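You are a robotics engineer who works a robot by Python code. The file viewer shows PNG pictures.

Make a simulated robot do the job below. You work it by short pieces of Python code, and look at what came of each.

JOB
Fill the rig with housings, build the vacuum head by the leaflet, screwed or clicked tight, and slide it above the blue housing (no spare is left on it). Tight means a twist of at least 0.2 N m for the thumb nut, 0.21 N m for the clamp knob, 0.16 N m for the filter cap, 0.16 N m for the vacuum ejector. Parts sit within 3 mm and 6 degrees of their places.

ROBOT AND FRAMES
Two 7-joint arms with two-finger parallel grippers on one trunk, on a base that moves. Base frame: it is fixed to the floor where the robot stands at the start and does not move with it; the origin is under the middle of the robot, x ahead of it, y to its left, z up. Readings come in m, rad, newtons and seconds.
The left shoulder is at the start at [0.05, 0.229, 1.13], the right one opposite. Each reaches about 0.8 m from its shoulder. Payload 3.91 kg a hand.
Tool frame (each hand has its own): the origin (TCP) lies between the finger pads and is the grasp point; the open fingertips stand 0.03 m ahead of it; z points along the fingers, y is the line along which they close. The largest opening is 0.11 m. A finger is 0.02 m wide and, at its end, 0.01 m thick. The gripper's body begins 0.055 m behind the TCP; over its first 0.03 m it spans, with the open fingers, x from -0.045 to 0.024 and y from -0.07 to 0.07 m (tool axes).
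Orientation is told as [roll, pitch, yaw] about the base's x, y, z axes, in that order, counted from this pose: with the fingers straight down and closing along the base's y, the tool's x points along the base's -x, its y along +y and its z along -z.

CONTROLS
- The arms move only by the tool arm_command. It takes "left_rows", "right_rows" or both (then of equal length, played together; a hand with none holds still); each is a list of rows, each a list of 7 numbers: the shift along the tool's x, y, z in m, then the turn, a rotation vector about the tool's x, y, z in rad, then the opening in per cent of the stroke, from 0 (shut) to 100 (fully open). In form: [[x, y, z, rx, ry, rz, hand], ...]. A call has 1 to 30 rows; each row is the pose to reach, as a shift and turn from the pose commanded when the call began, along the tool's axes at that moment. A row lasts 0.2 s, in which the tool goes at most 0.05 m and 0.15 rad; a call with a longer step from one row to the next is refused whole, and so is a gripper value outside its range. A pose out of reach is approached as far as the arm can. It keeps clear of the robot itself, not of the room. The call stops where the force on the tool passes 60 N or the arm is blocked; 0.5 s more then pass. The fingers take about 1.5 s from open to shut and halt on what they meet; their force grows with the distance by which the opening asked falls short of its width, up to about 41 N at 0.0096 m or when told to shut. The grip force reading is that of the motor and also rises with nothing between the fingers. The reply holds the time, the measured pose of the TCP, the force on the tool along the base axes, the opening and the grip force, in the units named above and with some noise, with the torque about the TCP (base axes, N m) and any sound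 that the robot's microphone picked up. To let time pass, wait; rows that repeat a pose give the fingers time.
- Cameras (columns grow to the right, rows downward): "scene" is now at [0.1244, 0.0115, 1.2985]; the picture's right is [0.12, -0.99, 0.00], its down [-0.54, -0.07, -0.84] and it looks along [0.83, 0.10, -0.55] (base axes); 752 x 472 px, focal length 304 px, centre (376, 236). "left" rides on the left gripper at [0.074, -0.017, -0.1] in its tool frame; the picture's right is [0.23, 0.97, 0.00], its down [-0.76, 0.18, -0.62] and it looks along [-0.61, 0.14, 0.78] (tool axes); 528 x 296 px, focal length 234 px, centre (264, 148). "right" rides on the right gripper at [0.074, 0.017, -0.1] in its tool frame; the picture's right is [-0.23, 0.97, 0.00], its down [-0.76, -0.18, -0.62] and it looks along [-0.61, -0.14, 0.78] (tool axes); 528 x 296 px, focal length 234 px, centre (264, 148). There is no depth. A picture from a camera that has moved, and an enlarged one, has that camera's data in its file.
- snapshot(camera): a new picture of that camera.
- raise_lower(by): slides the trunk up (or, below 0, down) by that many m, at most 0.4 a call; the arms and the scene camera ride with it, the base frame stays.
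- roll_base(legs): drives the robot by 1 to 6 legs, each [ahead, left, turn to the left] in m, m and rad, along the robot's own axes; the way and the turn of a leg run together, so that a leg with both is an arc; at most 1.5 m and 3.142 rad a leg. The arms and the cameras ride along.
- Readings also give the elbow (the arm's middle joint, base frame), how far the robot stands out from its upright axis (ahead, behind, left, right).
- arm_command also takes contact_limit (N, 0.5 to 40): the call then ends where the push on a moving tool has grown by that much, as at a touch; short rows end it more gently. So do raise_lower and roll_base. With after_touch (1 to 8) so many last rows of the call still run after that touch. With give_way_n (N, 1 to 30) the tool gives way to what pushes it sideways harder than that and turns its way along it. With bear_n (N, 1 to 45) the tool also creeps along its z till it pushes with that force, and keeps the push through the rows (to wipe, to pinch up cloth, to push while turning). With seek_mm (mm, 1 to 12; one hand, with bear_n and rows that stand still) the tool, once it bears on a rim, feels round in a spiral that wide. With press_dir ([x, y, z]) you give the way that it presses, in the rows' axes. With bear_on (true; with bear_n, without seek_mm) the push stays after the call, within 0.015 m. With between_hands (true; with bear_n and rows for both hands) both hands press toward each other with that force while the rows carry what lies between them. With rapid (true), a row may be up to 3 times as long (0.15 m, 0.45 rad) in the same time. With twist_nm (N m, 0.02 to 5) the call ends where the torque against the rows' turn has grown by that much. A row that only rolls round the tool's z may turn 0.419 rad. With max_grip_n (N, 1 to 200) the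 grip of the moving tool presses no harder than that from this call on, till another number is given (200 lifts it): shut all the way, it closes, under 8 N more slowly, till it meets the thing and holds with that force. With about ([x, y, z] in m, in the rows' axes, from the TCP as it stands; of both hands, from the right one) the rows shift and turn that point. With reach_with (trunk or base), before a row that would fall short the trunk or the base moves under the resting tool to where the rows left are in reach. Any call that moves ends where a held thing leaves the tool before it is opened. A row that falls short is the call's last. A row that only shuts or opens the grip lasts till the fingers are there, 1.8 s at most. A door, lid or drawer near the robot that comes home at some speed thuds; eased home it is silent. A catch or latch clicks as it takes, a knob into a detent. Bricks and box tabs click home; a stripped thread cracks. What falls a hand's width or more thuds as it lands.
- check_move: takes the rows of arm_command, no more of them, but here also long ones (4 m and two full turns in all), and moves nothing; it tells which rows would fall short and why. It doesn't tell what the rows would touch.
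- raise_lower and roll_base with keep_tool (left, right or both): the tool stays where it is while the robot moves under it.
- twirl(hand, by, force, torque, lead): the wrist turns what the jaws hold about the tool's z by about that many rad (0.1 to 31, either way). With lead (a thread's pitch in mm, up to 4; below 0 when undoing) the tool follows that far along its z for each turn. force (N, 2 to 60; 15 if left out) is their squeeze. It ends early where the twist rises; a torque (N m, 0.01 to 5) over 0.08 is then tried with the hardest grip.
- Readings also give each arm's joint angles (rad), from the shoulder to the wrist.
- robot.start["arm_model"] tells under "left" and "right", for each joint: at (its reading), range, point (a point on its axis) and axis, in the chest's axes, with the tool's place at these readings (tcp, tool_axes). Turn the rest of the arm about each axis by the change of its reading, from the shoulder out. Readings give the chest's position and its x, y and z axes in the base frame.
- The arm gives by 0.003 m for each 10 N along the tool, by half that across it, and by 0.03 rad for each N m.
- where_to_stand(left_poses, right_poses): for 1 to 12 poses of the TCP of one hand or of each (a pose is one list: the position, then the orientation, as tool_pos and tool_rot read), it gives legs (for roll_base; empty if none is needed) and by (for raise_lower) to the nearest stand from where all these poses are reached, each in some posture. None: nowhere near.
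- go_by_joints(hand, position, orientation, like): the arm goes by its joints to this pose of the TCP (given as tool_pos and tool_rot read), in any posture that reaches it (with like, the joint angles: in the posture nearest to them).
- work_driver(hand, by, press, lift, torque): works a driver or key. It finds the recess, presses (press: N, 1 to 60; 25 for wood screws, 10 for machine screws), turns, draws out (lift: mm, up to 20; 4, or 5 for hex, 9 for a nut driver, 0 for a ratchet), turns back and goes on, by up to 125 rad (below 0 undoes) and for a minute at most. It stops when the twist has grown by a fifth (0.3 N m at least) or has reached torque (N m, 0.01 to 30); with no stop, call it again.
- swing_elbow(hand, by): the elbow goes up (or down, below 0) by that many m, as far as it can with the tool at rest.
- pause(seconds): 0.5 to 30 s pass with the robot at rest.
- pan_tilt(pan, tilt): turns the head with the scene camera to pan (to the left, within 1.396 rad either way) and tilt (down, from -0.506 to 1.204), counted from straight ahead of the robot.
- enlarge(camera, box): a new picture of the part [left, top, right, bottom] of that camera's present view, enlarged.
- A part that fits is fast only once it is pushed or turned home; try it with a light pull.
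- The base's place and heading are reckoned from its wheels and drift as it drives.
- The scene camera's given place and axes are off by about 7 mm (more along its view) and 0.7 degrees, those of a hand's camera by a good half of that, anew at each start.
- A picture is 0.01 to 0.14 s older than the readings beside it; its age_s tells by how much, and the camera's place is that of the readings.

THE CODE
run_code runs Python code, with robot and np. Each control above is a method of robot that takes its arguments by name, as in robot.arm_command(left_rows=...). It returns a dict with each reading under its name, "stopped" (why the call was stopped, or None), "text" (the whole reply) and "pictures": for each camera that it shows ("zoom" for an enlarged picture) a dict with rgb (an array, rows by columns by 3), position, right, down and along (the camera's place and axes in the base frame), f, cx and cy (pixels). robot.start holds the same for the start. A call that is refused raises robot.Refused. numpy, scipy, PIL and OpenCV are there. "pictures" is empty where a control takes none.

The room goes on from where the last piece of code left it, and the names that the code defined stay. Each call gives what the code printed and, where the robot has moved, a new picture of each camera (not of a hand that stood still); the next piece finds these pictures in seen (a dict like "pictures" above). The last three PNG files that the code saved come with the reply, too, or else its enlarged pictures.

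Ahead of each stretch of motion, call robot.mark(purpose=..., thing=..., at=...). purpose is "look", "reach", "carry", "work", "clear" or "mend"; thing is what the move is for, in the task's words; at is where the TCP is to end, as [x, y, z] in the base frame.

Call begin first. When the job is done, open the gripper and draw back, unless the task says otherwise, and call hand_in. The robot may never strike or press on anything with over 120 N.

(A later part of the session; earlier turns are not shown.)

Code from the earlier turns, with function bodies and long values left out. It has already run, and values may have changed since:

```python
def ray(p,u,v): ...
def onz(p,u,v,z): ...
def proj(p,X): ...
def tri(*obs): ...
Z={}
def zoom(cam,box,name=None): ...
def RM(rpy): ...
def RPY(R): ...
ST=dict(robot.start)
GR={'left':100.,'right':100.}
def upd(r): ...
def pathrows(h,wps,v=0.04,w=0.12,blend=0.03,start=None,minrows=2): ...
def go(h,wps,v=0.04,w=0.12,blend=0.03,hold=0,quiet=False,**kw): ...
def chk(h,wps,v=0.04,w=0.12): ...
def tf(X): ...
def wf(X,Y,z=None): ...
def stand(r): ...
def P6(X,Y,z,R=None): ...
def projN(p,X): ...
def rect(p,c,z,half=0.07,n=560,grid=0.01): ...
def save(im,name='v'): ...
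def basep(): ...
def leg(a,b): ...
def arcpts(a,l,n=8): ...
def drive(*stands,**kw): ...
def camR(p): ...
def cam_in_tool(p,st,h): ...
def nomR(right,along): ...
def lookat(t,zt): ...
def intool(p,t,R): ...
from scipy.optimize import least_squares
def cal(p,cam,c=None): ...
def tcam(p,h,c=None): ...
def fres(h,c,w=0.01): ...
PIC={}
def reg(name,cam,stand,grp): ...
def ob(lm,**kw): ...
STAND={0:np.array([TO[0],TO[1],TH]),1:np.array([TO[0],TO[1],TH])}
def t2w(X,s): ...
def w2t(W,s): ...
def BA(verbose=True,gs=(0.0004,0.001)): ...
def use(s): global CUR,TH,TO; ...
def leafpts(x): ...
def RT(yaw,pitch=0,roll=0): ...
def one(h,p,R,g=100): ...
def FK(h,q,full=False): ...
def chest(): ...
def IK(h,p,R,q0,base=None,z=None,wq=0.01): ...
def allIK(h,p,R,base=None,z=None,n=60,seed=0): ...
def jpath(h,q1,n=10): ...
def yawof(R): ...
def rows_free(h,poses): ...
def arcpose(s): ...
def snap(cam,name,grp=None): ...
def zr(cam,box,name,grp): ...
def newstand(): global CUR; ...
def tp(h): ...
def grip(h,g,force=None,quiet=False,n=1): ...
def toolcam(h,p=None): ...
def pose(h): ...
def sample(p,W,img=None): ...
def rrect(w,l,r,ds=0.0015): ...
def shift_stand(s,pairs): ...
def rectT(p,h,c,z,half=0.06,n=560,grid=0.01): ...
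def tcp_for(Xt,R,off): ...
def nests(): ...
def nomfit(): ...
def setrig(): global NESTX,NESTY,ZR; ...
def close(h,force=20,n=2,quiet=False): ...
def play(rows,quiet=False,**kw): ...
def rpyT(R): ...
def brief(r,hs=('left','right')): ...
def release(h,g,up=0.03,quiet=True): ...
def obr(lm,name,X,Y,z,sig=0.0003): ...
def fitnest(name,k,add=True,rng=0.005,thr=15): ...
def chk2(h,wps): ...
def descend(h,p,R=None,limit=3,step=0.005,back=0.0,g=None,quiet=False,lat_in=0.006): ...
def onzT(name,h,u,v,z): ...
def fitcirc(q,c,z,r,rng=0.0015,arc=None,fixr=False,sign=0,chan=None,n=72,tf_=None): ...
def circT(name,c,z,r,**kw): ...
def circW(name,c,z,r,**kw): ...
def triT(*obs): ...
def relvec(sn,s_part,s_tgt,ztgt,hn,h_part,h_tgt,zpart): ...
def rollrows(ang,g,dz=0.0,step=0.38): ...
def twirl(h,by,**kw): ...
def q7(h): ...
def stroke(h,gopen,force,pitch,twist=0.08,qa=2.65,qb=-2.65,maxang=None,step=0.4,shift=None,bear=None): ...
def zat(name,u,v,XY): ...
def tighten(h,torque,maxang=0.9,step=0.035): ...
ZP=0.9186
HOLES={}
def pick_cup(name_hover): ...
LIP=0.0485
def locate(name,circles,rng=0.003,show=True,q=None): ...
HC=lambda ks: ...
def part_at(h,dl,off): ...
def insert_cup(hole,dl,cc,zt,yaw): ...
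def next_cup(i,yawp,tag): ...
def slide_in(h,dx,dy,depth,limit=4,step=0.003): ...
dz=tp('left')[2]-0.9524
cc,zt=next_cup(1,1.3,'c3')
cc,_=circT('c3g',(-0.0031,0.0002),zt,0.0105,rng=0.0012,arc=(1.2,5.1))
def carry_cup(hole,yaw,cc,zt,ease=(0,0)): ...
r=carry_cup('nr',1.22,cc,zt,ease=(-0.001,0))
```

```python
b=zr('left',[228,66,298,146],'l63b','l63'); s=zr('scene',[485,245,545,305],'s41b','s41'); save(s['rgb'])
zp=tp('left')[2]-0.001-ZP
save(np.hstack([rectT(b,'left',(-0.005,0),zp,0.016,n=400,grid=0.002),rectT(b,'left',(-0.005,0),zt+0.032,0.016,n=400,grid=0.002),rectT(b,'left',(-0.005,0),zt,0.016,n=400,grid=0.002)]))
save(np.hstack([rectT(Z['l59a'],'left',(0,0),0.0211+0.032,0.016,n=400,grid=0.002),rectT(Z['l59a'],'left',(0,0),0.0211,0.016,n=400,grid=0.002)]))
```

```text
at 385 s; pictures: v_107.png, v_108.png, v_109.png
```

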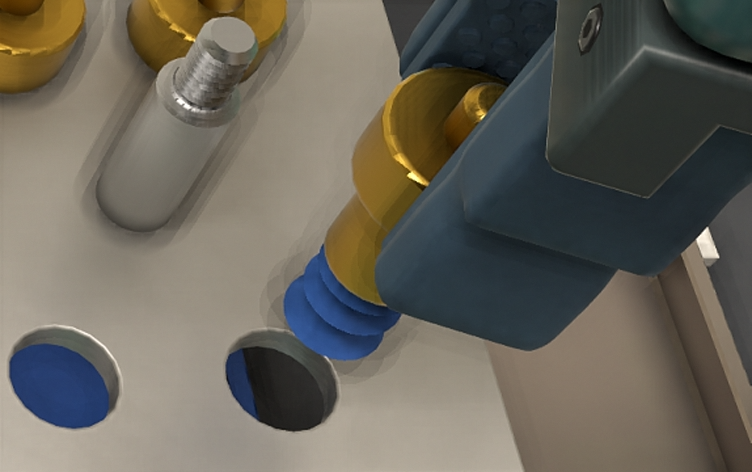

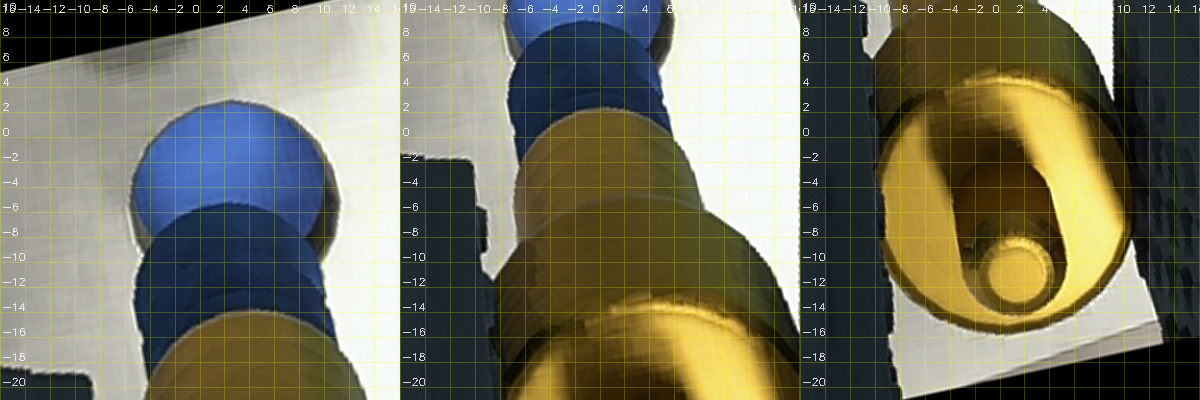

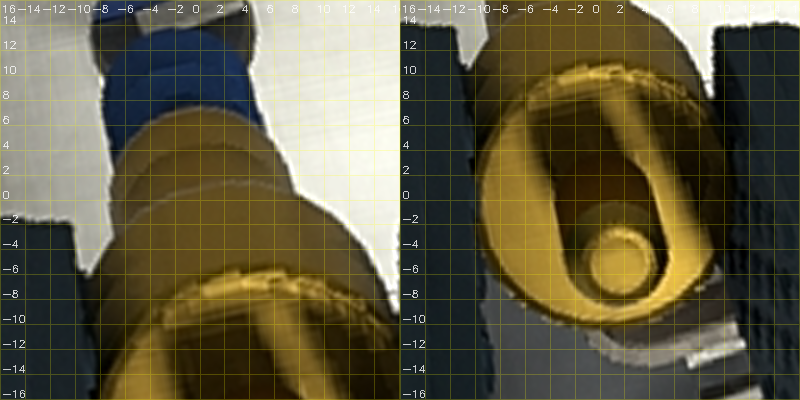

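```python
def pixT(name,X): return tuple(projN(tcam(Z[name],PIC[name][0]),np.array(X,float)))
def pixW(name,X): return tuple(projN(cal(Z[name],PIC[name][0]),t2w(np.array(X,float),STAND[PIC[name][1]])))
hc,_=circW('s41b',HOLES['nr'],ZP,0.0081,rng=0.002,arc=(0.3,4.8))
lc,lr=circW('s41b',onz(cal(Z['s41b'],'scene'),334,314,0.9385)[:2]*0+w2t(onz(cal(Z['s41b'],'scene'),334,314,0.9385),STAND[CUR])[:2],0.9385,0.0068,rng=0.0012,arc=(1.3,3.9),chan=[-1,0,1],sign=-1)
th,_=circT('l63b',(-0.0054,0.0029),zp,0.0083,rng=0.001,arc=(-1.7,1.7))
d=relvec('s41b',pixW('s41b',[*lc,0.9385]),pixW('s41b',[*hc,ZP]),ZP,'l63b',pixT('l63b',[-0.0049,0.0004,zt+LIP]),pixT('l63b',[*th,zp]),zt+LIP)
```

```text
s41b table circle z 0.9186 [ 0.0963 -0.7413] r 0.00806 rms 0.03 n 72
s41b table circle z 0.9385 [ 0.0972 -0.7421] r 0.00692 rms 0.02 n 72
l63b tool circle z 0.0883 [-0.0055  0.0028] r 0.00841 rms 0.02 n 72
target [ 0.0963 -0.7413  0.9186] part in tool [-0.0049  0.0004  0.0697] hand off reading mm [-0.2 -3.1 -1. ] res [-0.1  -0.2  -0.21  0.14] 
  part->target mm [ -1.66   1.43 -18.58]
at 385 s; pictures: none, as the robot has not moved
```

```python
p=tp('left')
r=descend('left',wf(p[0]+d[0],p[1]+d[1],p[2]-0.031),RT(1.22),limit=3,step=0.004,lat_in=0.01)
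b=zr('left',[228,66,298,146],'l64b','l64'); zp=tp('left')[2]-0.002-ZP; print(zp)
save(rectT(b,'left',(-0.005,0),zp,0.016,n=560,grid=0.002))
```

```text
t 387.5 stopped: 
  left F [-0.2, 0.4, -0.3] M [0.0, 0.01, -0.03] gap 0.0209 g 11.7 q [1.765, -0.243, -1.553, 1.676, -1.388, 1.522, -0.009]
   at [ 0.0928 -0.7435  0.9772] rpy [-0.0032  0.001   1.2143] | minus commanded mm [-1.2 -1.1 -0.8] mrad [-3.1  2.9 -7.3]
0.056554650025371855
at 388 s; pictures: scene, left, v_110.png
```

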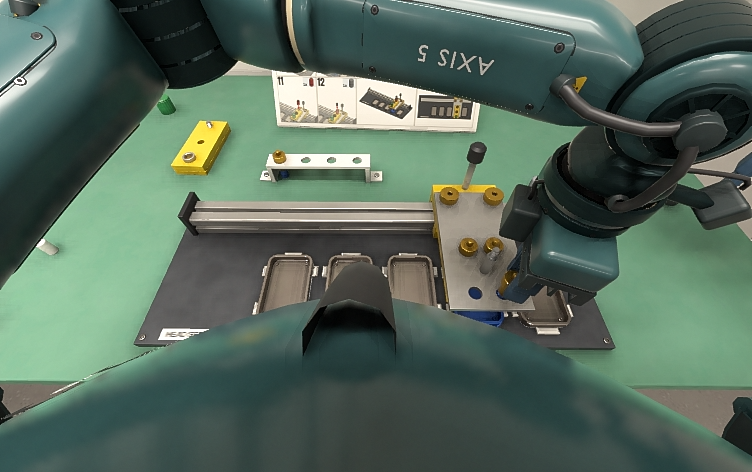

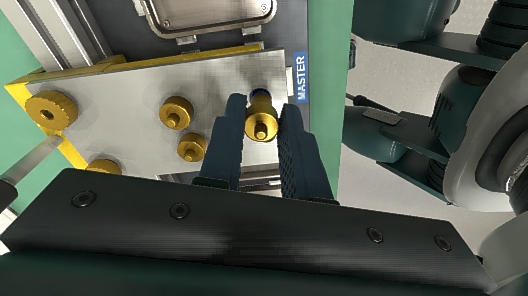

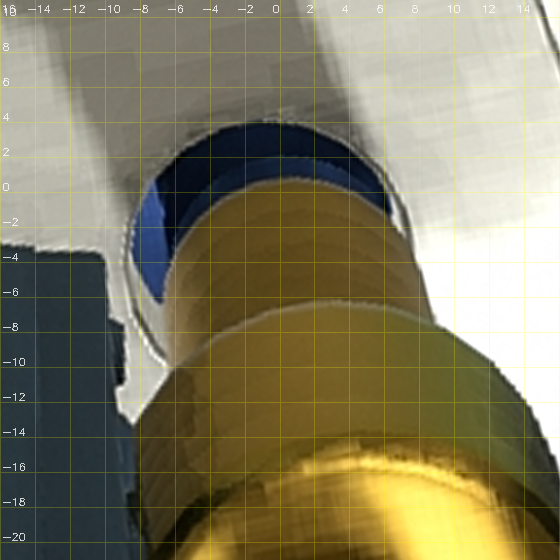

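```python
r=slide_in('left',0.0008,-0.0009,0.029)
dz=tp('left')[2]-0.9524; print('dz',dz)
b=zr('left',[228,66,298,146],'l65b','l65'); save(rectT(b,'left',(-0.005,0),tp('left')[2]-0.002-ZP,0.016,n=480,grid=0.002))
```

```text
t 390.7 stopped: stopped in row 13 (left hand): the force on the tool changed by as much as was asked; the commanded pose now l
  left F [0.5, -0.7, -0.4] M [0.01, 0.0, -0.01] gap 0.0209 g 12.7 q [1.728, -0.25, -1.607, 1.681, -1.429, 1.48, -0.003]
   at [ 0.0947 -0.7437  0.9519] rpy [-0.0014 -0.002   1.2141] | minus commanded mm [0. 0. 0.] mrad [0. 0. 0.]
dz -0.00048454630410599275
at 391 s; pictures: scene, left, v_111.png
```

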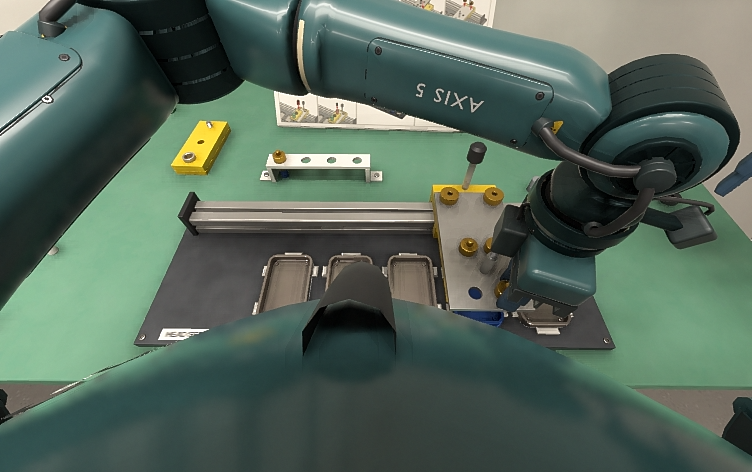

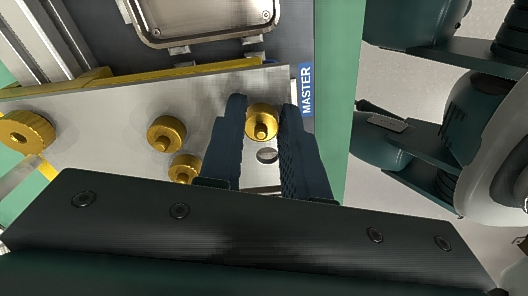

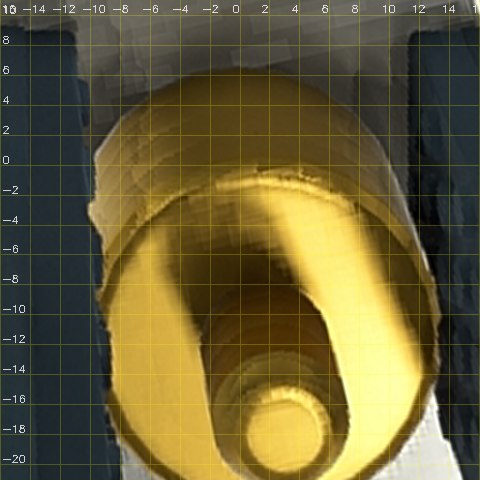

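```python
def hough(q,c,z,r,span=0.008,arc=(0,2*np.pi),tf_=None):
    ang=np.linspace(arc[0],arc[1],48); N=np.c_[np.cos(ang),np.sin(ang)]; g=np.arange(-span,span+1e-9,0.0003); CX,CY=np.meshgrid(c[0]+g,c[1]+g,indexing='ij')
    out=[]
    for dr in(-0.0006,0.0006):
        W=np.stack([CX[...,None]+N[:,0]*(r+dr),CY[...,None]+N[:,1]*(r+dr),np.full(CX.shape+(48,),z)],-1); out.append(sample(q,tf_(W) if tf_ else W)[0])
    S=np.minimum(np.linalg.norm(out[0]-out[1],axis=-1),70).mean(-1); i,j=np.unravel_index(S.argmax(),S.shape); return np.array([CX[i,j],CY[i,j]])
for n,z_ in [('c3h',0.0539),('c2h',0.055),('l55a',0.0561)]: print(n,hough(tcam(Z[n],'left'),(0,0),z_,0.0105))
def pick_cup(name_hover):
    zt=tp('left')[2]-0.8995
    c0=hough(tcam(Z[name_hover],'left'),(0,0),zt,0.0105)
    c1,r1=circT(name_hover,c0,zt,0.0105,rng=0.001,arc=(1.2,5.1)); assert abs(r1-0.0104)<0.0009
    p,R=pose('left'); tg=p+R@np.array([c1[0],c1[1],zt]); tg[2]=0.9205; Rg=RT(yawof(R))
    r=go('left',[(tg+[0,0,0.02],Rg,32),(tg,Rg,30)],v=0.014,blend=0.003,hold=1,quiet=True)
    r=close('left',15); pg=pose('left'); return pg
cc,zt=next_cup(0,1.6,'c4')
cc,_=circT('c4g',hough(tcam(Z['c4g'],'left'),(0,0),zt,0.0103),zt,0.0102,rng=0.001,arc=(1.2,5.1))
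if 0.019<ST['left_finger_gap']<0.023 and abs(cc[0])<0.003:
    r=carry_cup('nl',1.92,cc,zt)
    b=zr('left',[228,55,298,146],'l66b','l66'); s=zr('scene',[450,240,520,310],'s42b','s42'); save(s['rgb']); zp=tp('left')[2]-0.002-ZP
    save(np.hstack([rectT(b,'left',(0,0),zp,0.016,n=480,grid=0.002),rectT(b,'left',(0,0),zt+0.032,0.016,n=480,grid=0.002)]))
```

```text
c3h [-0.0038  0.0034]
c2h [-0.002  0.001]
l55a [-0.0017  0.0019]
c4h tool circle z 0.0566 [-0.0025  0.0006] r 0.01026 rms 0.06 n 72
t 397.9 stopped: 
  left F [0.1, 1.0, 2.4] M [0.0, 0.01, -0.01] gap 0.0206 g 12.5 q [1.604, 0.6, -1.649, 1.485, -1.539, 1.511, -0.656]
   at [ 0.3603 -0.4227  0.9205] rpy [-0.0013 -0.0036  1.5983] | minus commanded mm [ 0.2 -1.1  1. ] mrad [-4.2  0.9 -1.7]
c4g tool circle z 0.0210 [-0.0006  0.0002] r 0.00975 rms 0.03 n 63
c4g tool circle z 0.0210 [-0.0006  0.0002] r 0.00975 rms 0.02 n 62
t 401.5 stopped: 
  left F [0.7, 0.1, -0.5] M [-0.02, 0.02, 0.01] gap 0.0206 g 11.7 q [1.876, -0.133, -1.541, 1.775, -1.271, 1.504, 0.681]
   at [ 0.0968 -0.7102  1.0081] rpy [0.0074 0.0028 1.9177] | minus commanded mm [-0.4 -1.1  0.4] mrad [ 3.2  3.8 -4. ]
at 402 s; pictures: scene, left, v_112.png, v_113.png
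```

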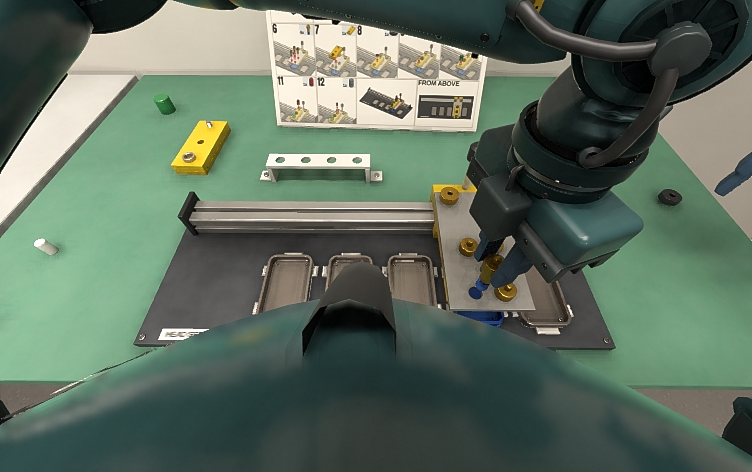

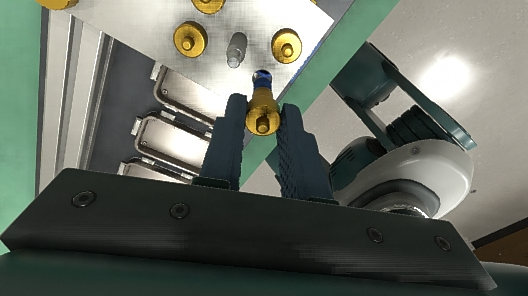

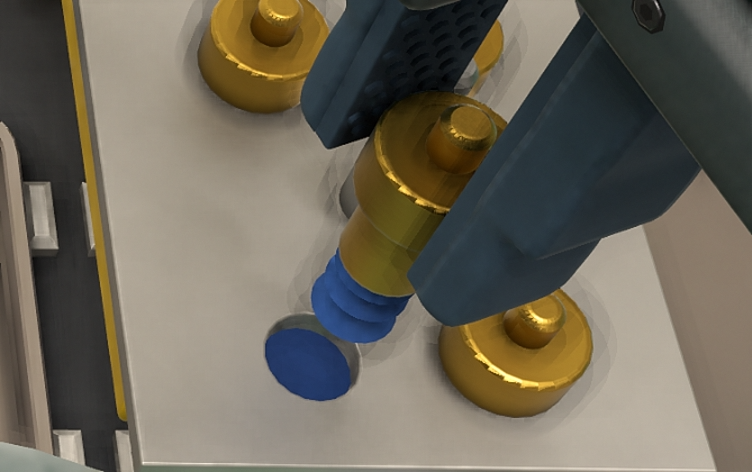

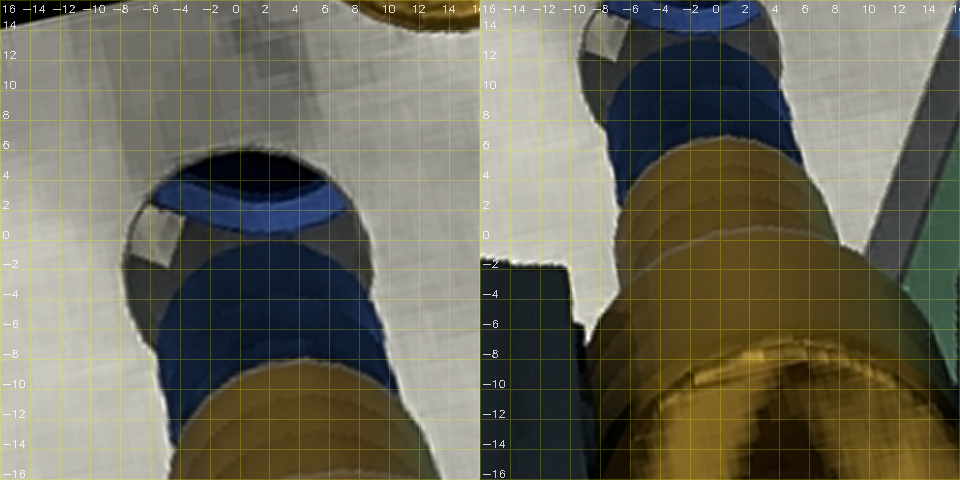

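```python
p,R=pose('left')
r=descend('left',p+R@np.array([-0.0013,0.0003,0.031]),R,limit=3,step=0.004,lat_in=0.01)
b=zr('left',[228,66,298,146],'l67b','l67'); zp=tp('left')[2]-0.002-ZP; print(zp)
save(rectT(b,'left',(0,0),zp,0.016,n=560,grid=0.002))
```

```text
t 403.6 stopped: 
  left F [0.0, -0.1, -1.5] M [0.02, 0.03, 0.01] gap 0.0206 g 12.1 q [1.834, -0.136, -1.602, 1.803, -1.328, 1.452, 0.7]
   at [ 0.0965 -0.7087  0.9767] rpy [0.006  0.0002 1.9198] | minus commanded mm [-0.1 -0.8  0. ] mrad [ 1.7  1.1 -2. ]
0.056085072671933855
at 404 s; pictures: scene, left, v_114.png
```

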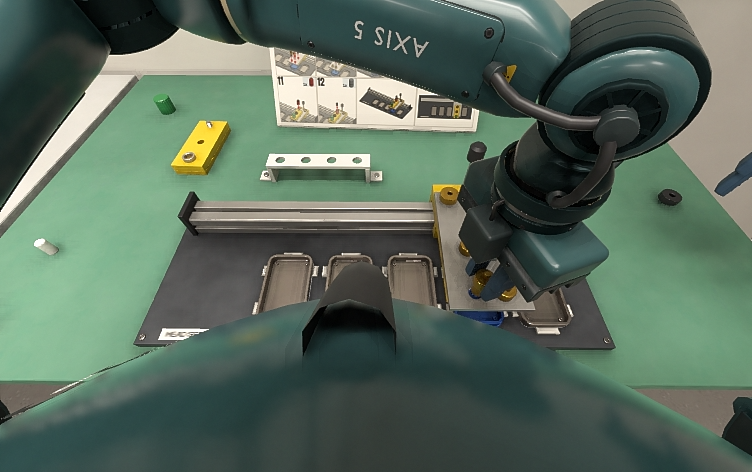

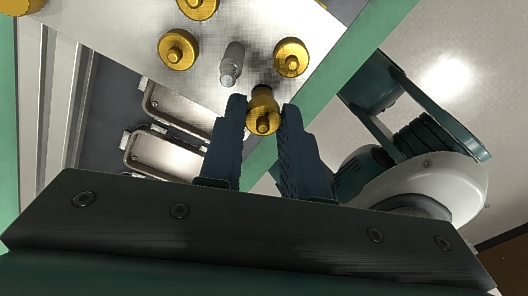

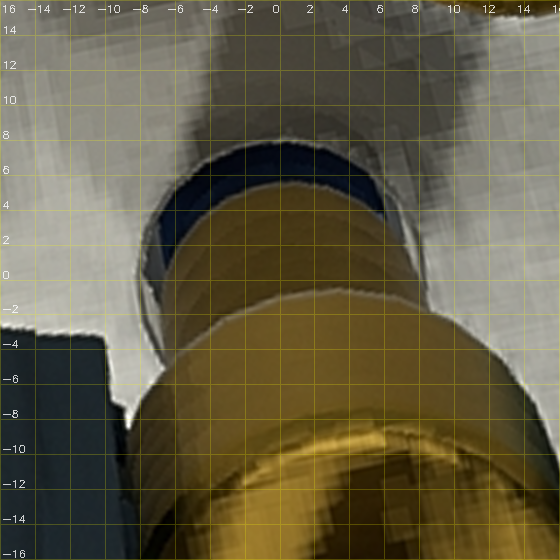

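```python
r=slide_in('left',0.0002,0.0,0.029); dz=tp('left')[2]-0.9524; print('dz',dz)
if dz<0.004:
    t0=tp('left'); robot.mark(purpose='clear',thing='suction cup',at=[float(x) for x in wf(t0[0],t0[1],1.02)])
    r=play({'left':[[0,0,0,0,0,0,26.]]},True)
    p=pose('left')[0]; Rg=RT(np.pi-0.049); c=(0.4328,-0.2514)
    wps=[(p+[0,0,0.068],None,27),(wf(0.15,-0.62,1.025),RT(2.1),45),(wf(c[0]-0.03,c[1]-0.03,0.99),Rg,75),(wf(c[0],c[1],0.935),Rg,75)]
    t=chk2('left',wps+[(wf(c[0],c[1],0.884),Rg)]); print(t)
    if t.startswith('every'):
        robot.mark(purpose='reach',thing='manifold',at=[float(x) for x in wf(c[0],c[1],0.884)])
        r=go('left',wps,v=0.04,w=0.135,blend=0.025,hold=1)
        a=zr('left',[150,0,400,190],'l68a','l68'); s=zr('scene',[440,215,540,315],'s43a','s43'); save(s['rgb'])
        save(rectT(a,'left',(-0.01,0),tp('left')[2]-0.870,0.075,n=600))
```

```text
t 406.8 stopped: stopped in row 13 (left hand): the force on the tool changed by as much as was asked; the commanded pose now l
  left F [-0.8, -0.5, 0.6] M [-0.01, 0.0, 0.0] gap 0.0206 g 12.4 q [1.796, -0.145, -1.655, 1.812, -1.377, 1.412, 0.71]
   at [ 0.0969 -0.7086  0.9509] rpy [ 0.0059 -0.0013  1.9177] | minus commanded mm [0. 0. 0.] mrad [0. 0. 0.]
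dz -0.0014750985782139292
every row is in reach
t 411.8 stopped: 
  left F [-0.5, 0.3, 0.5] M [0.02, -0.03, 0.0] gap 0.0821 g 0.0 q [1.676, 0.691, -1.763, 1.007, -1.435, 1.508, 0.265]
   at [ 0.4303 -0.2505  0.9339] rpy [-0.0028 -0.      3.1022] | minus commanded mm [-2.5  0.9 -1.1] mrad [-2.9  0.1  9.5]
at 412 s; pictures: scene, left, v_115.png, v_116.png
```

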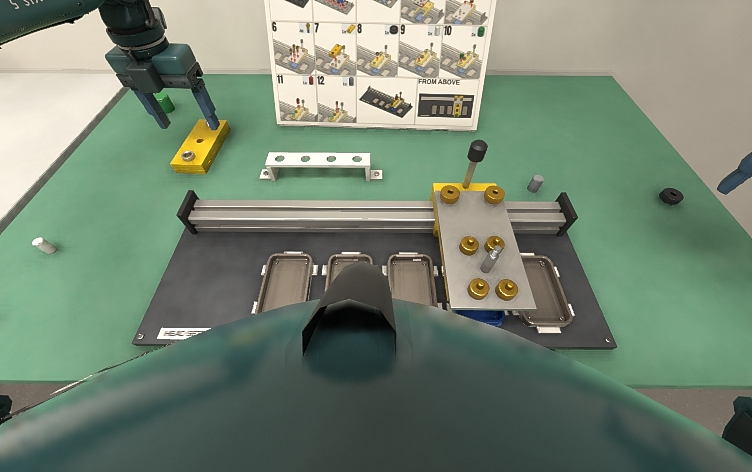

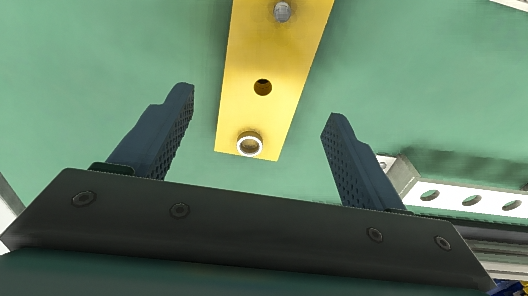

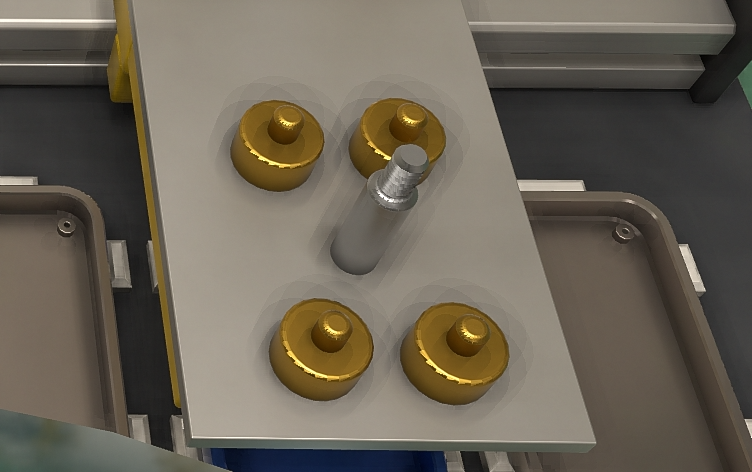

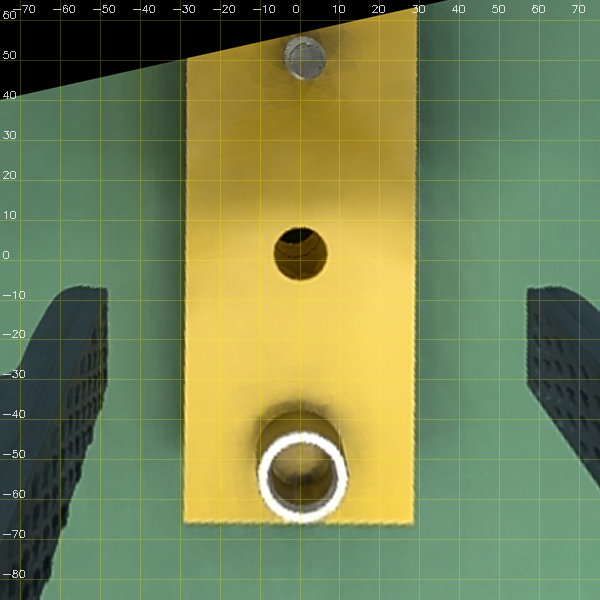

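```python
s=cal(Z['s43a'],'scene'); NIP=np.array([w2t(onz(s,u,v,0.9385),STAND[CUR]) for u,v in [(287,115),(411,111),(335,325),(472,328)]]); print(NIP,NIP.mean(0))
print('post tip',zat('s43a',410,157,(0.1266,-0.7253)),'shoulder',zat('s43a',393,189,(0.1266,-0.7253)),'flange',zat('s43a',323,336,HOLES['nl']))
p,R=pose('left'); tg=p+R@np.array([0.0015,0.0002,0.064]); tg[2]=0.8845; Rg=RT(yawof(R)-0.008)
r=go('left',[(tg+[0,0,0.025],Rg,68),(tg,Rg,65)],v=0.015,blend=0.003,hold=1,quiet=True)
r=close('left',35); pg=pose('left'); zM=pg[0][2]-0.870
a=zr('left',[150,0,400,190],'l69a','l69'); cM,_=circT('l69a',hough(tcam(a,'left'),(0,0),zM,0.0066),zM,0.0066,rng=0.001)
robot.mark(purpose='carry',thing='manifold',at=[float(x) for x in wf(0.1266,-0.7253,0.965)])
Rp=RT(np.pi); ph=tcp_for([0.1266,-0.7253,0.965+0.008],Rp,[cM[0],cM[1],zM+0.02])
wps=[(pg[0]+[0,0,0.06],None),(wf(0.33,-0.33,1.01),Rp),(wf(0.15,-0.56,1.025),Rp),(wf(0.128,-0.70,1.02),Rp),(ph,Rp)]
t=chk2('left',wps+[(ph-[0,0,0.045],Rp)]); print(t,w2t(ph,STAND[CUR]))
if t.startswith('every') and ST['left_finger_gap']>0.05:
    r=go('left',wps,v=0.035,blend=0.015,hold=1)
    snap('left','l70','l70'); a=zr('left',[150,0,400,190],'l70a','l70'); s=zr('scene',[430,200,570,330],'s44a','s44'); save(s['rgb'])
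    save(np.hstack([rectT(a,'left',(-0.005,0),zM,0.07),rectT(Z['l70'],'left',(-0.005,0),tp('left')[2]-0.002-ZP,0.09)]))
```

```text
[[ 0.1567 -0.7087  0.9385]
 [ 0.1582 -0.7411  0.9385]
 [ 0.0969 -0.7096  0.9385]
 [ 0.0964 -0.7415  0.9385]] [ 0.127  -0.7252  0.9385]
post tip (0.965, 0.0002) shoulder (0.9514, 0.0002) flange (0.9325, 0.0006)
t 414.6 stopped: 
  left F [-0.1, -0.7, -0.4] M [0.05, -0.02, -0.01] gap 0.0579 g 32.1 q [1.587, 0.677, -1.77, 0.981, -1.454, 1.421, 0.248]
   at [ 0.4318 -0.2506  0.8847] rpy [-0.0015  0.0011  3.0914] | minus commanded mm [-2.5  1.1 -0.9] mrad [-4.3  1.2  6.7]
l69a tool circle z 0.0147 [ 0.0003 -0.0001] r 0.00673 rms 0.06 n 72
every row is in reach [ 0.1263 -0.7254  1.0077]
t 419.4 stopped: 
  left F [-0.1, -0.3, -2.1] M [-0.04, -0.03, 0.04] gap 0.0579 g 32.5 q [1.925, -0.157, -1.609, 1.653, -1.225, 1.454, 1.782]
   at [ 0.1264 -0.7249  1.0071] rpy [0.003  0.0011 3.1357] | minus commanded mm [0.9 0.  0.9] mrad [-1.3  2.3  0.8]
at 419 s; pictures: scene, left, v_117.png, v_118.png
```

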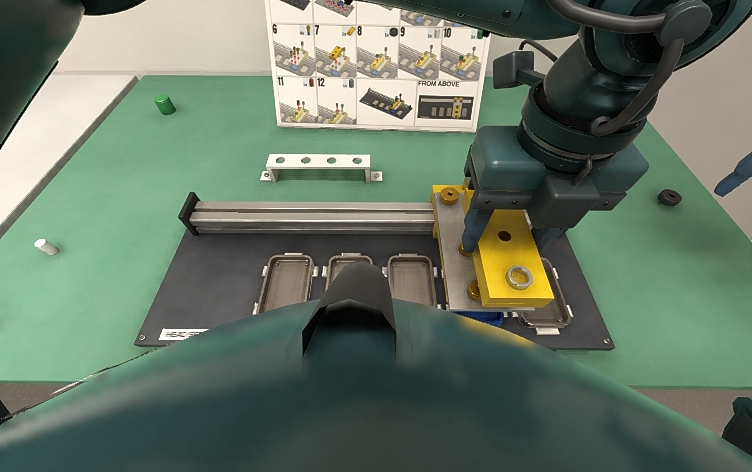

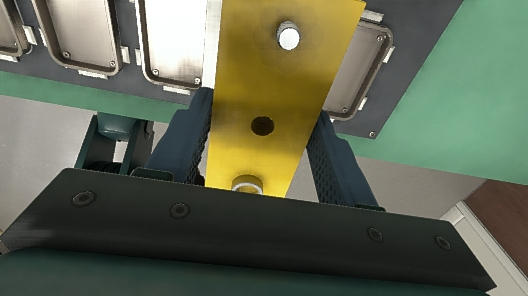

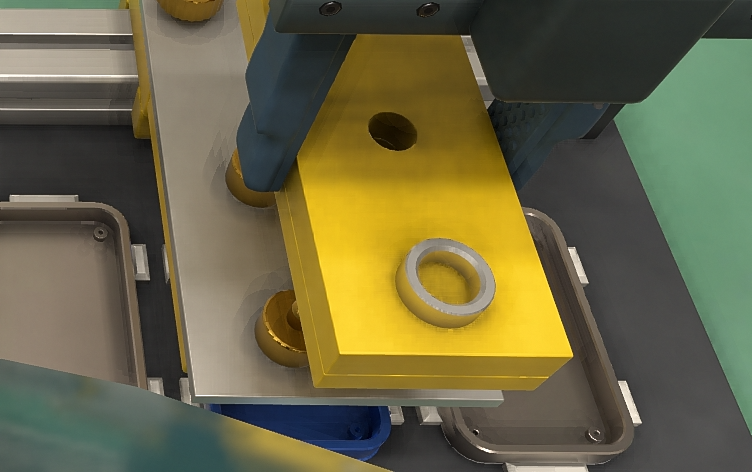

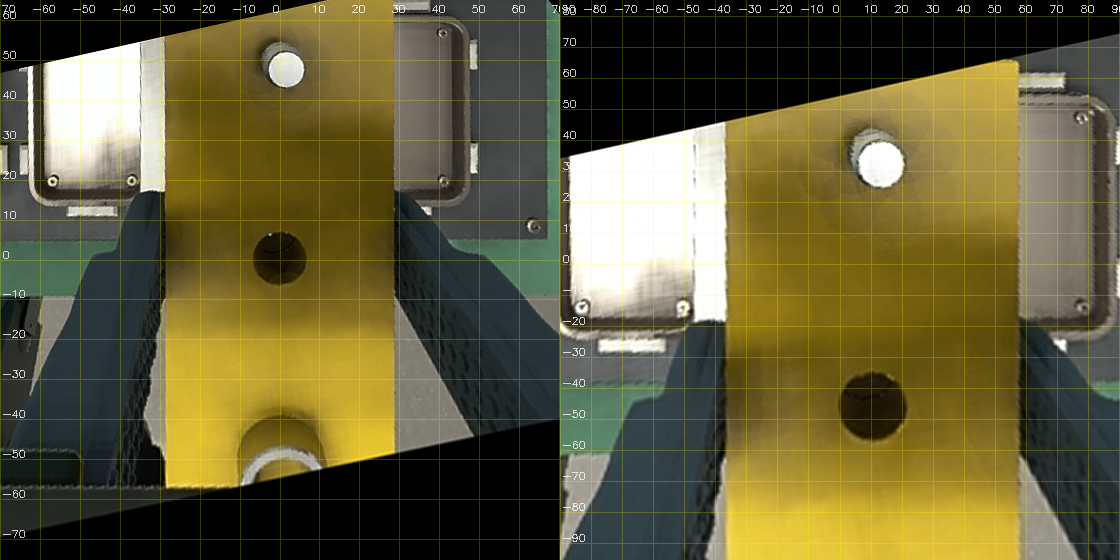

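```python
s=cal(Z['s44a'],'scene'); s0_=cal(Z['s43a'],'scene')
print('plate corner now',w2t(onz(s,194,396,ZP),STAND[CUR]),'before',w2t(onz(s0_,191,439,ZP),STAND[CUR]),'right',w2t(onz(s0_,596,442,ZP),STAND[CUR]))
def fitpose(q,model,uv,x0):
    M=np.array(model,float)
    def f(x):
        c,n=np.cos(x[3]),np.sin(x[3]); P=np.c_[x[0]+M[:,0]*c-M[:,1]*n,x[1]+M[:,0]*n+M[:,1]*c,x[2]+M[:,2]]
        return (projN(q,t2w(P,STAND[CUR]))-np.array(uv)).ravel()
    r=least_squares(f,x0,x_scale=[1e-3]*3+[1e-2]); return r.x,r.fun
print(fitpose(s,[(0,0,0),(-0.0675,0.029,0),(-0.0675,-0.029,0),(-0.0675,0.029,-0.02),(-0.0675,-0.029,-0.02)],[(393,131),(339,354),(573,356),(314,386),(536,390)],[0.127,-0.725,0.99,0]))
print(w2t(onz(s,393,131,tp('left')[2]-zM-0.001),STAND[CUR]))
```

```text
plate corner now [ 0.077  -0.6769  0.9186] before [ 0.0767 -0.6772  0.9186] right [ 0.0766 -0.7732  0.9186]
(array([ 0.1258, -0.7245,  0.9928, -0.0071]), array([-0.4229,  0.9701, -1.248 , -0.0154,  0.5786,  1.1626,  0.3384, -0.5792,  0.7617, -1.5367]))
[ 0.1271 -0.7255  0.9914]
at 419 s; pictures: none, as the robot has not moved
```

```python
p=tp('left'); R=pose('left')[1]
r=descend('left',wf(p[0]+0.0006,p[1]-0.0004,0.961),RT(yawof(R)),limit=5,step=0.003,lat_in=0.008)
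a=zr('left',[200,60,330,160],'l71a','l71'); s=zr('scene',[430,210,560,330],'s45a','s45'); save(a['rgb']); save(s['rgb'])
```

```text
t 423.0 stopped: stopped in row 15 (left hand): the force on the tool changed by as much as was asked; the commanded pose now l
  left F [-1.3, 0.3, -3.0] M [-0.04, -0.05, 0.0] gap 0.0579 g 32.3 q [1.871, -0.169, -1.681, 1.677, -1.288, 1.386, 1.801]
   at [ 0.126  -0.7238  0.9682] rpy [0.0007 0.0013 3.1354] | minus commanded mm [0. 0. 0.] mrad [0. 0. 0.]
at 423 s; pictures: scene, left, v_119.png, v_120.png
```

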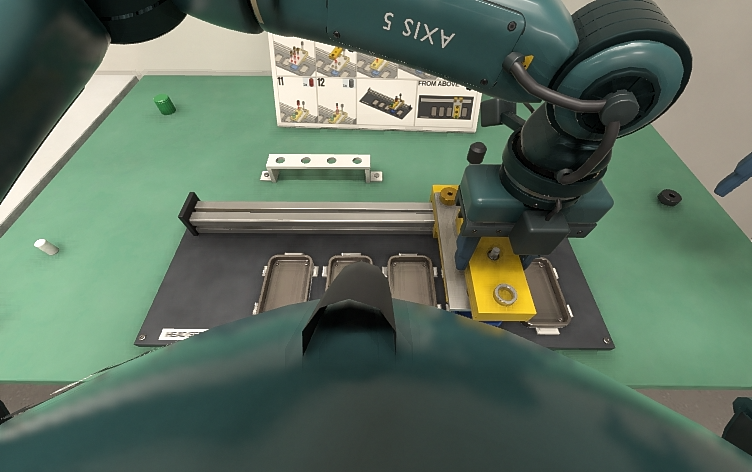

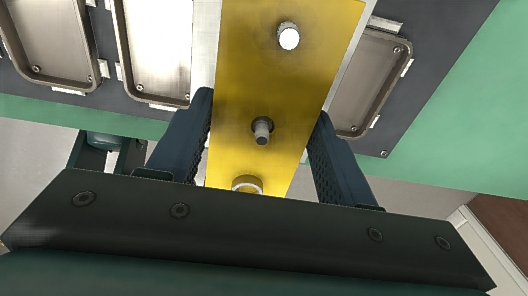

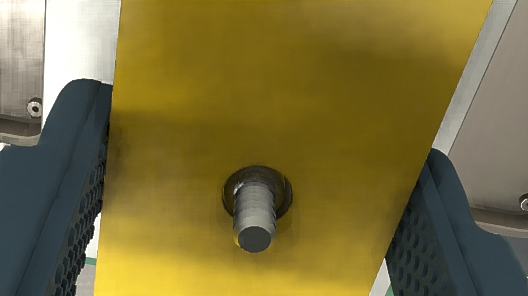

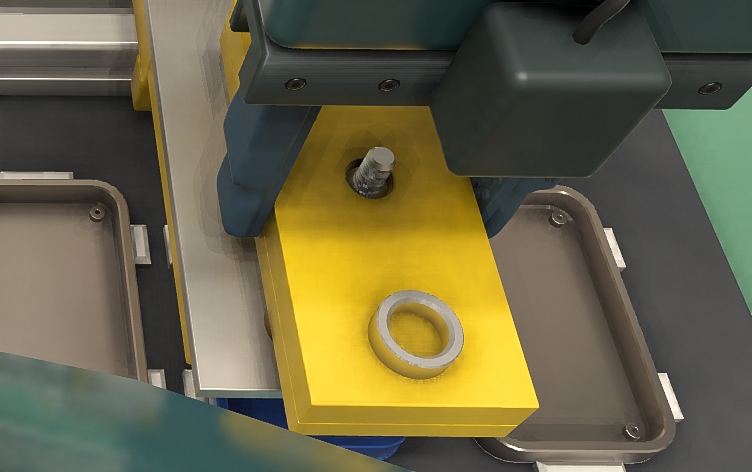

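```python
print(zat('s45a',369,177,(0.1266,-0.7253)))
r=play({'left':[[0,0,z,0,0,0,0] for z in [0.0015,0.003,0.0045,0.0055,0.0055,0.0055]]})
a=zr('left',[200,60,330,160],'l72a','l72'); s=zr('scene',[430,210,560,330],'s46a','s46'); save(np.hstack([Z['l71a']['rgb'],a['rgb']]))
```

```text
(0.9548, 0.0002)
t 424.3 stopped: 
  left F [0.2, 1.0, 8.4] M [0.06, 0.03, 0.0] gap 0.0579 g 32.7 q [1.869, -0.169, -1.681, 1.676, -1.29, 1.386, 1.799]
   at [ 0.126  -0.7239  0.9681] rpy [-0.      0.0015  3.1356] | minus commanded mm [-0.  -0.1  5.4] mrad [-0.7  0.1  0.1]
at 424 s; pictures: scene, v_121.png
```

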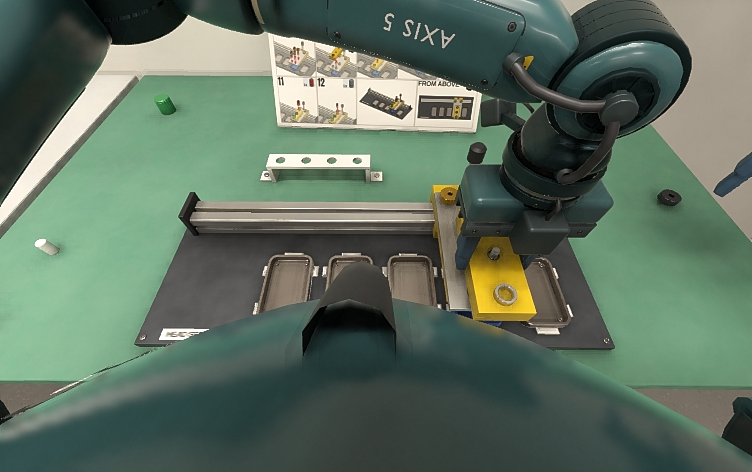

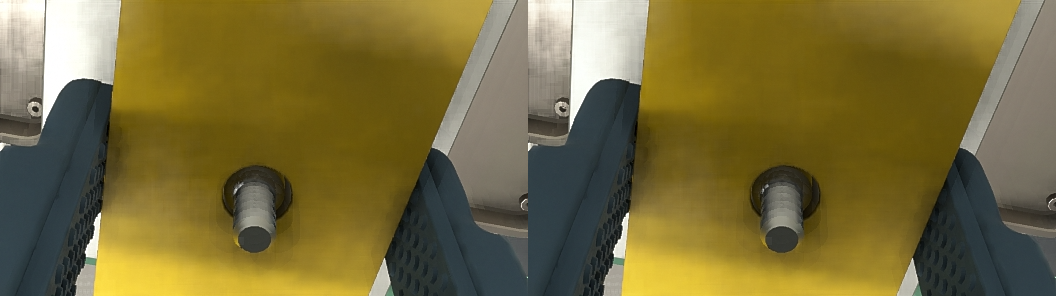

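```python
robot.mark(purpose='clear',thing='manifold',at=[float(x) for x in wf(0.126,-0.724,1.03)])
r=play({'left':[[0,0,-0.005,0,0,0,0.],[0,0,-0.005,0,0,0,66.]]},True)
p=pose('left')[0]
r=go('left',[(p+[0,0,0.05],None,66)],v=0.03,quiet=True)
snap('left','l73','l73'); a=zr('left',[190,10,350,180],'l73a','l73')
s=zr('scene',[640,175,700,220],'s47a','s47'); ck=hough(cal(s,'scene'),(0.305,-1.0965),0.8655,0.0148,span=0.005,tf_=lambda W:t2w(W,STAND[CUR])); print(ck)
wl=[(wf(0.14,-0.62,1.03),None,55),(wf(0.19,-0.14,1.0),RT(2.9),28),(wf(0.1936,-0.0948,0.94),RT(2.9),28)]
wr=[(wf(0.28,-1.08,0.99),RT(-2.4),45),(wf(ck[0],ck[1],0.95),RT(-np.pi+0.001),45),(wf(ck[0],ck[1],0.918),RT(-np.pi+0.001),45)]
print(chk2('left',wl+[(wf(0.1936,-0.0948,0.888),None)]),chk2('right',wr+[(wf(ck[0],ck[1],0.883),None)]))
robot.mark(purpose='reach',thing='clamp knob',at=[float(x) for x in wf(ck[0],ck[1],0.884)])
rl=pathrows('left',wl,v=0.04); rr=pathrows('right',wr,v=0.03,w=0.135); print(len(rl),len(rr))
r=play({'left':rl+[rl[-1]],'right':rr+[rr[-1]]})
b=zr('right',[205,55,325,145],'r74a','r74'); c=zr('left',[215,55,315,135],'l74a','l74'); s=zr('scene',[430,175,560,330],'s48a','s48')
save(np.hstack([a['rgb'],c['rgb']])); save(rectT(b,'right',(0,0),tp('right')[2]-0.8655,0.025,n=500,grid=0.005)); save(s['rgb'])
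```

```text
[ 0.303  -1.0949]
every row is in reach every row is in reach
18 20
t 430.6 stopped: 
  left F [0.2, 0.5, -0.6] M [-0.05, -0.02, -0.01] gap 0.031 g 0.0 q [1.616, 1.614, -1.58, 1.827, -1.564, 1.613, -0.024]
  right F [0.0, 0.4, 0.1] M [-0.01, 0.05, 0.0] gap 0.0504 g 0.2 q [1.499, 1.243, -1.515, 1.351, -1.593, 1.559, 0.101]
   at [ 0.1928 -0.095   0.9412] rpy [-0.0002  0.0025  2.901 ] | minus commanded mm [-2.2 -1.1  1.3] mrad [-3.6  0.5  3.5]
   at [ 0.304  -1.0957  0.9172] rpy [-0.0038  0.003  -3.1392] | minus commanded mm [ 1.  -0.8 -0.8] mrad [-3.8  3.   1.4]
at 431 s; pictures: scene, right, left, v_122.png, v_123.png, v_124.png
```

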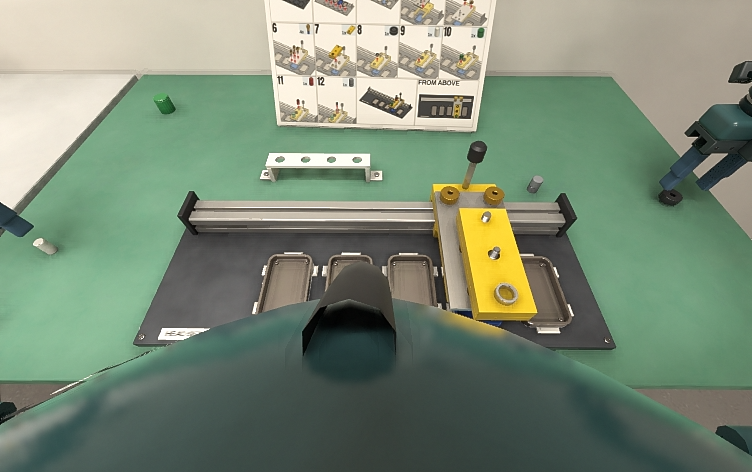

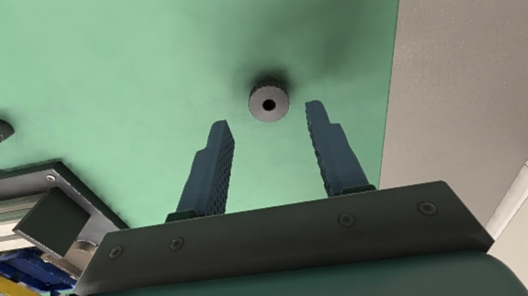

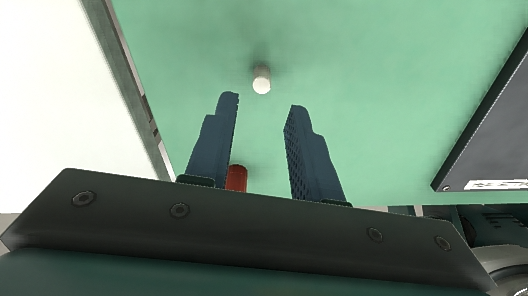

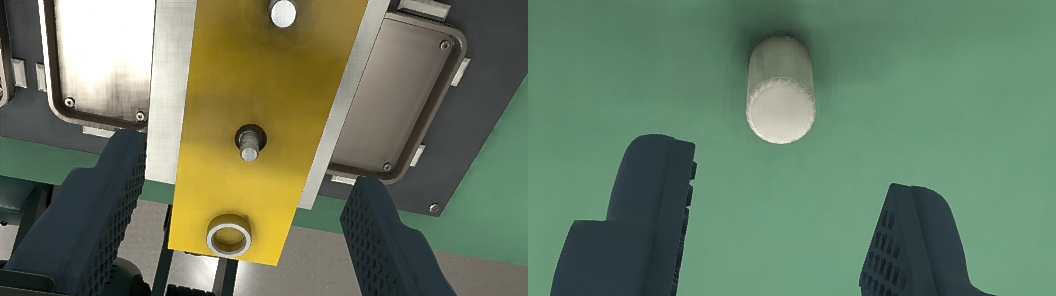

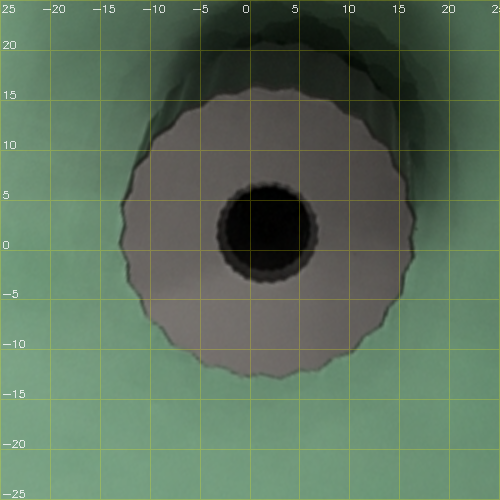

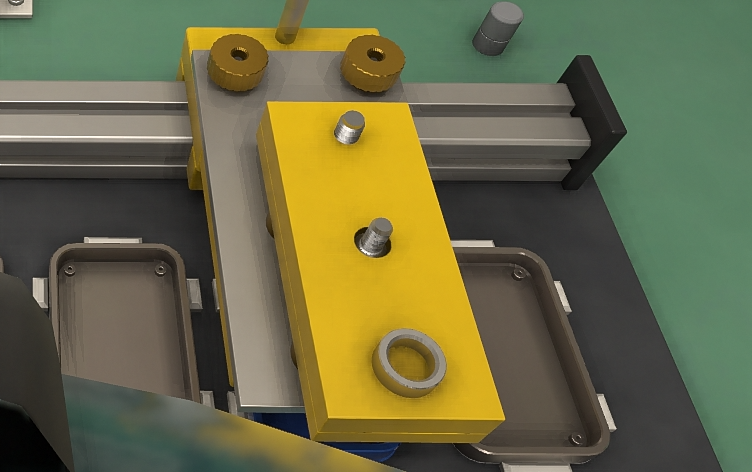

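```python
zt=tp('right')[2]-0.865
c1,_=circT('r74a',(0.0017,0.0018),zt,0.005,rng=0.001,sign=1)
p,R=pose('right'); tg=p+R@np.array([c1[0],c1[1],zt]); tg[2]=0.8835; Rg=RT(-np.pi+0.001)
r=go('right',[(tg+[0,0,0.018],Rg,40),(tg,Rg,37)],v=0.012,blend=0.003,hold=1)
b=zr('right',[220,85,308,150],'r75a','r75'); zt=tp('right')[2]-0.865
c2,r_=circT('r75a',hough(tcam(b,'right'),(0,0),zt,0.005,span=0.004),zt,0.005,rng=0.001,sign=1)
circT('r75a',c2,zt,0.0147,rng=0.0012)
if abs(c2[0])<0.0011:
    r=close('right',20); pg=pose('right'); b=zr('right',[220,85,308,150],'r76a','r76'); cK,_=circT('r76a',(c2[0],0),zt,0.005,rng=0.001,sign=1)
save(rectT(b,'right',(0,0),zt,0.022,n=440,grid=0.005))
```

```text
r74a tool circle z 0.0522 [0.0014 0.0017] r 0.00499 rms 0.11 n 72
t 431.6 stopped: 
  right F [-0.3, -0.9, 0.5] M [-0.02, 0.01, 0.03] gap 0.041 g 0.0 q [1.431, 1.236, -1.529, 1.328, -1.587, 1.47, 0.086]
   at [ 0.3042 -1.0971  0.8841] rpy [ 0.0066 -0.0044 -3.1399] | minus commanded mm [-0.1 -0.4 -0.2] mrad [ 2.8 -1.4  2.1]
r75a tool circle z 0.0191 [0. 0.] r 0.00500 rms 0.10 n 72
r75a tool circle z 0.0191 [0. 0.] r 0.01459 rms 0.12 n 52
t 432.8 stopped: 
  right F [0.3, -1.1, 0.4] M [-0.05, 0.0, 0.01] gap 0.029 g 19.7 q [1.431, 1.236, -1.529, 1.33, -1.588, 1.47, 0.086]
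   at [ 0.3042 -1.0968  0.8843] rpy [ 0.0065 -0.0052 -3.1394] | minus commanded mm [-0.1 -0.2 -0. ] mrad [ 2.7 -2.2  2.6]
r76a tool circle z 0.0191 [0.0002 0.    ] r 0.00500 rms 0.09 n 72
at 433 s; pictures: scene, right, v_125.png
```

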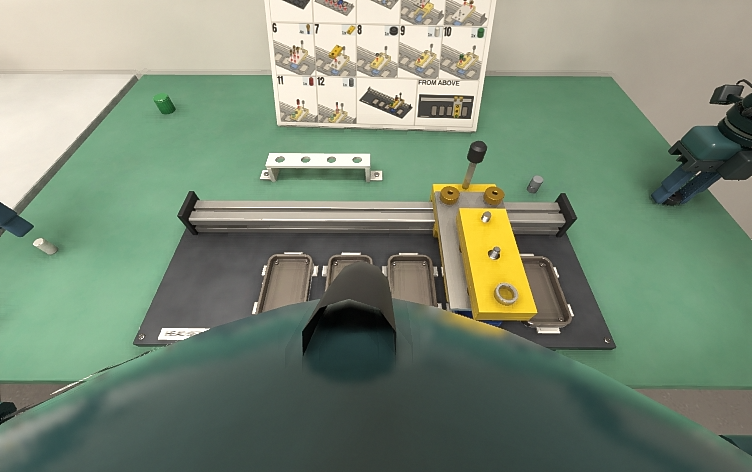

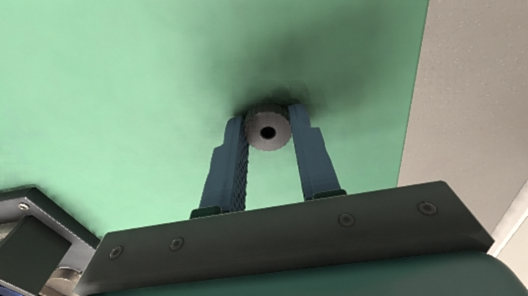

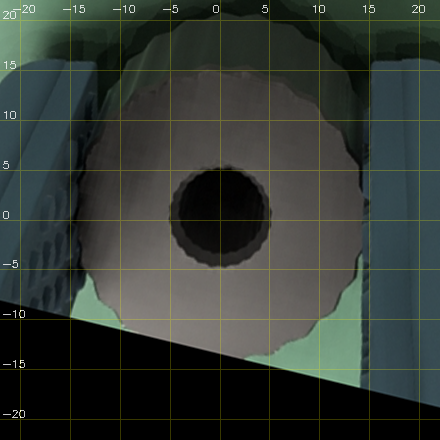

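```python
robot.mark(purpose='carry',thing='clamp knob',at=[float(x) for x in wf(0.1266,-0.7253,0.993)])
Rp=RT(-np.pi+0.001); ph=wf(0.1266,-0.7253,1.028)
wps=[(pg[0]+[0,0,0.07],None),(wf(0.22,-0.95,1.03),Rp),(wf(0.135,-0.76,1.045),Rp),(ph+[0,0,0.012],Rp),(ph,Rp)]
t=chk2('right',wps+[(ph-[0,0,0.04],Rp)]+[(None,RT(-np.pi-1.1))]+[(None,RT(a)) for a in [-3,-2,-1,0,0.9]]); print(t)
if t.startswith('every'):
    r=go('right',wps,v=0.036,blend=0.012,hold=1)
    a=zr('right',[215,60,315,155],'r77a','r77'); s=zr('scene',[470,200,560,275],'s49a','s49'); save(a['rgb']); save(s['rgb'])
```

```text
every row is in reach
t 436.4 stopped: 
  right F [-0.6, -0.1, 0.1] M [0.01, 0.0, -0.02] gap 0.029 g 19.7 q [1.749, 0.764, -1.374, 2.335, -1.248, 1.71, 1.6]
   at [ 0.1268 -0.7234  1.0252] rpy [-0.0019  0.0043  3.1409] | minus commanded mm [-1.2  0.9 -2.2] mrad [0.8 2.1 0.9]
at 436 s; pictures: scene, right, v_126.png, v_127.png
```

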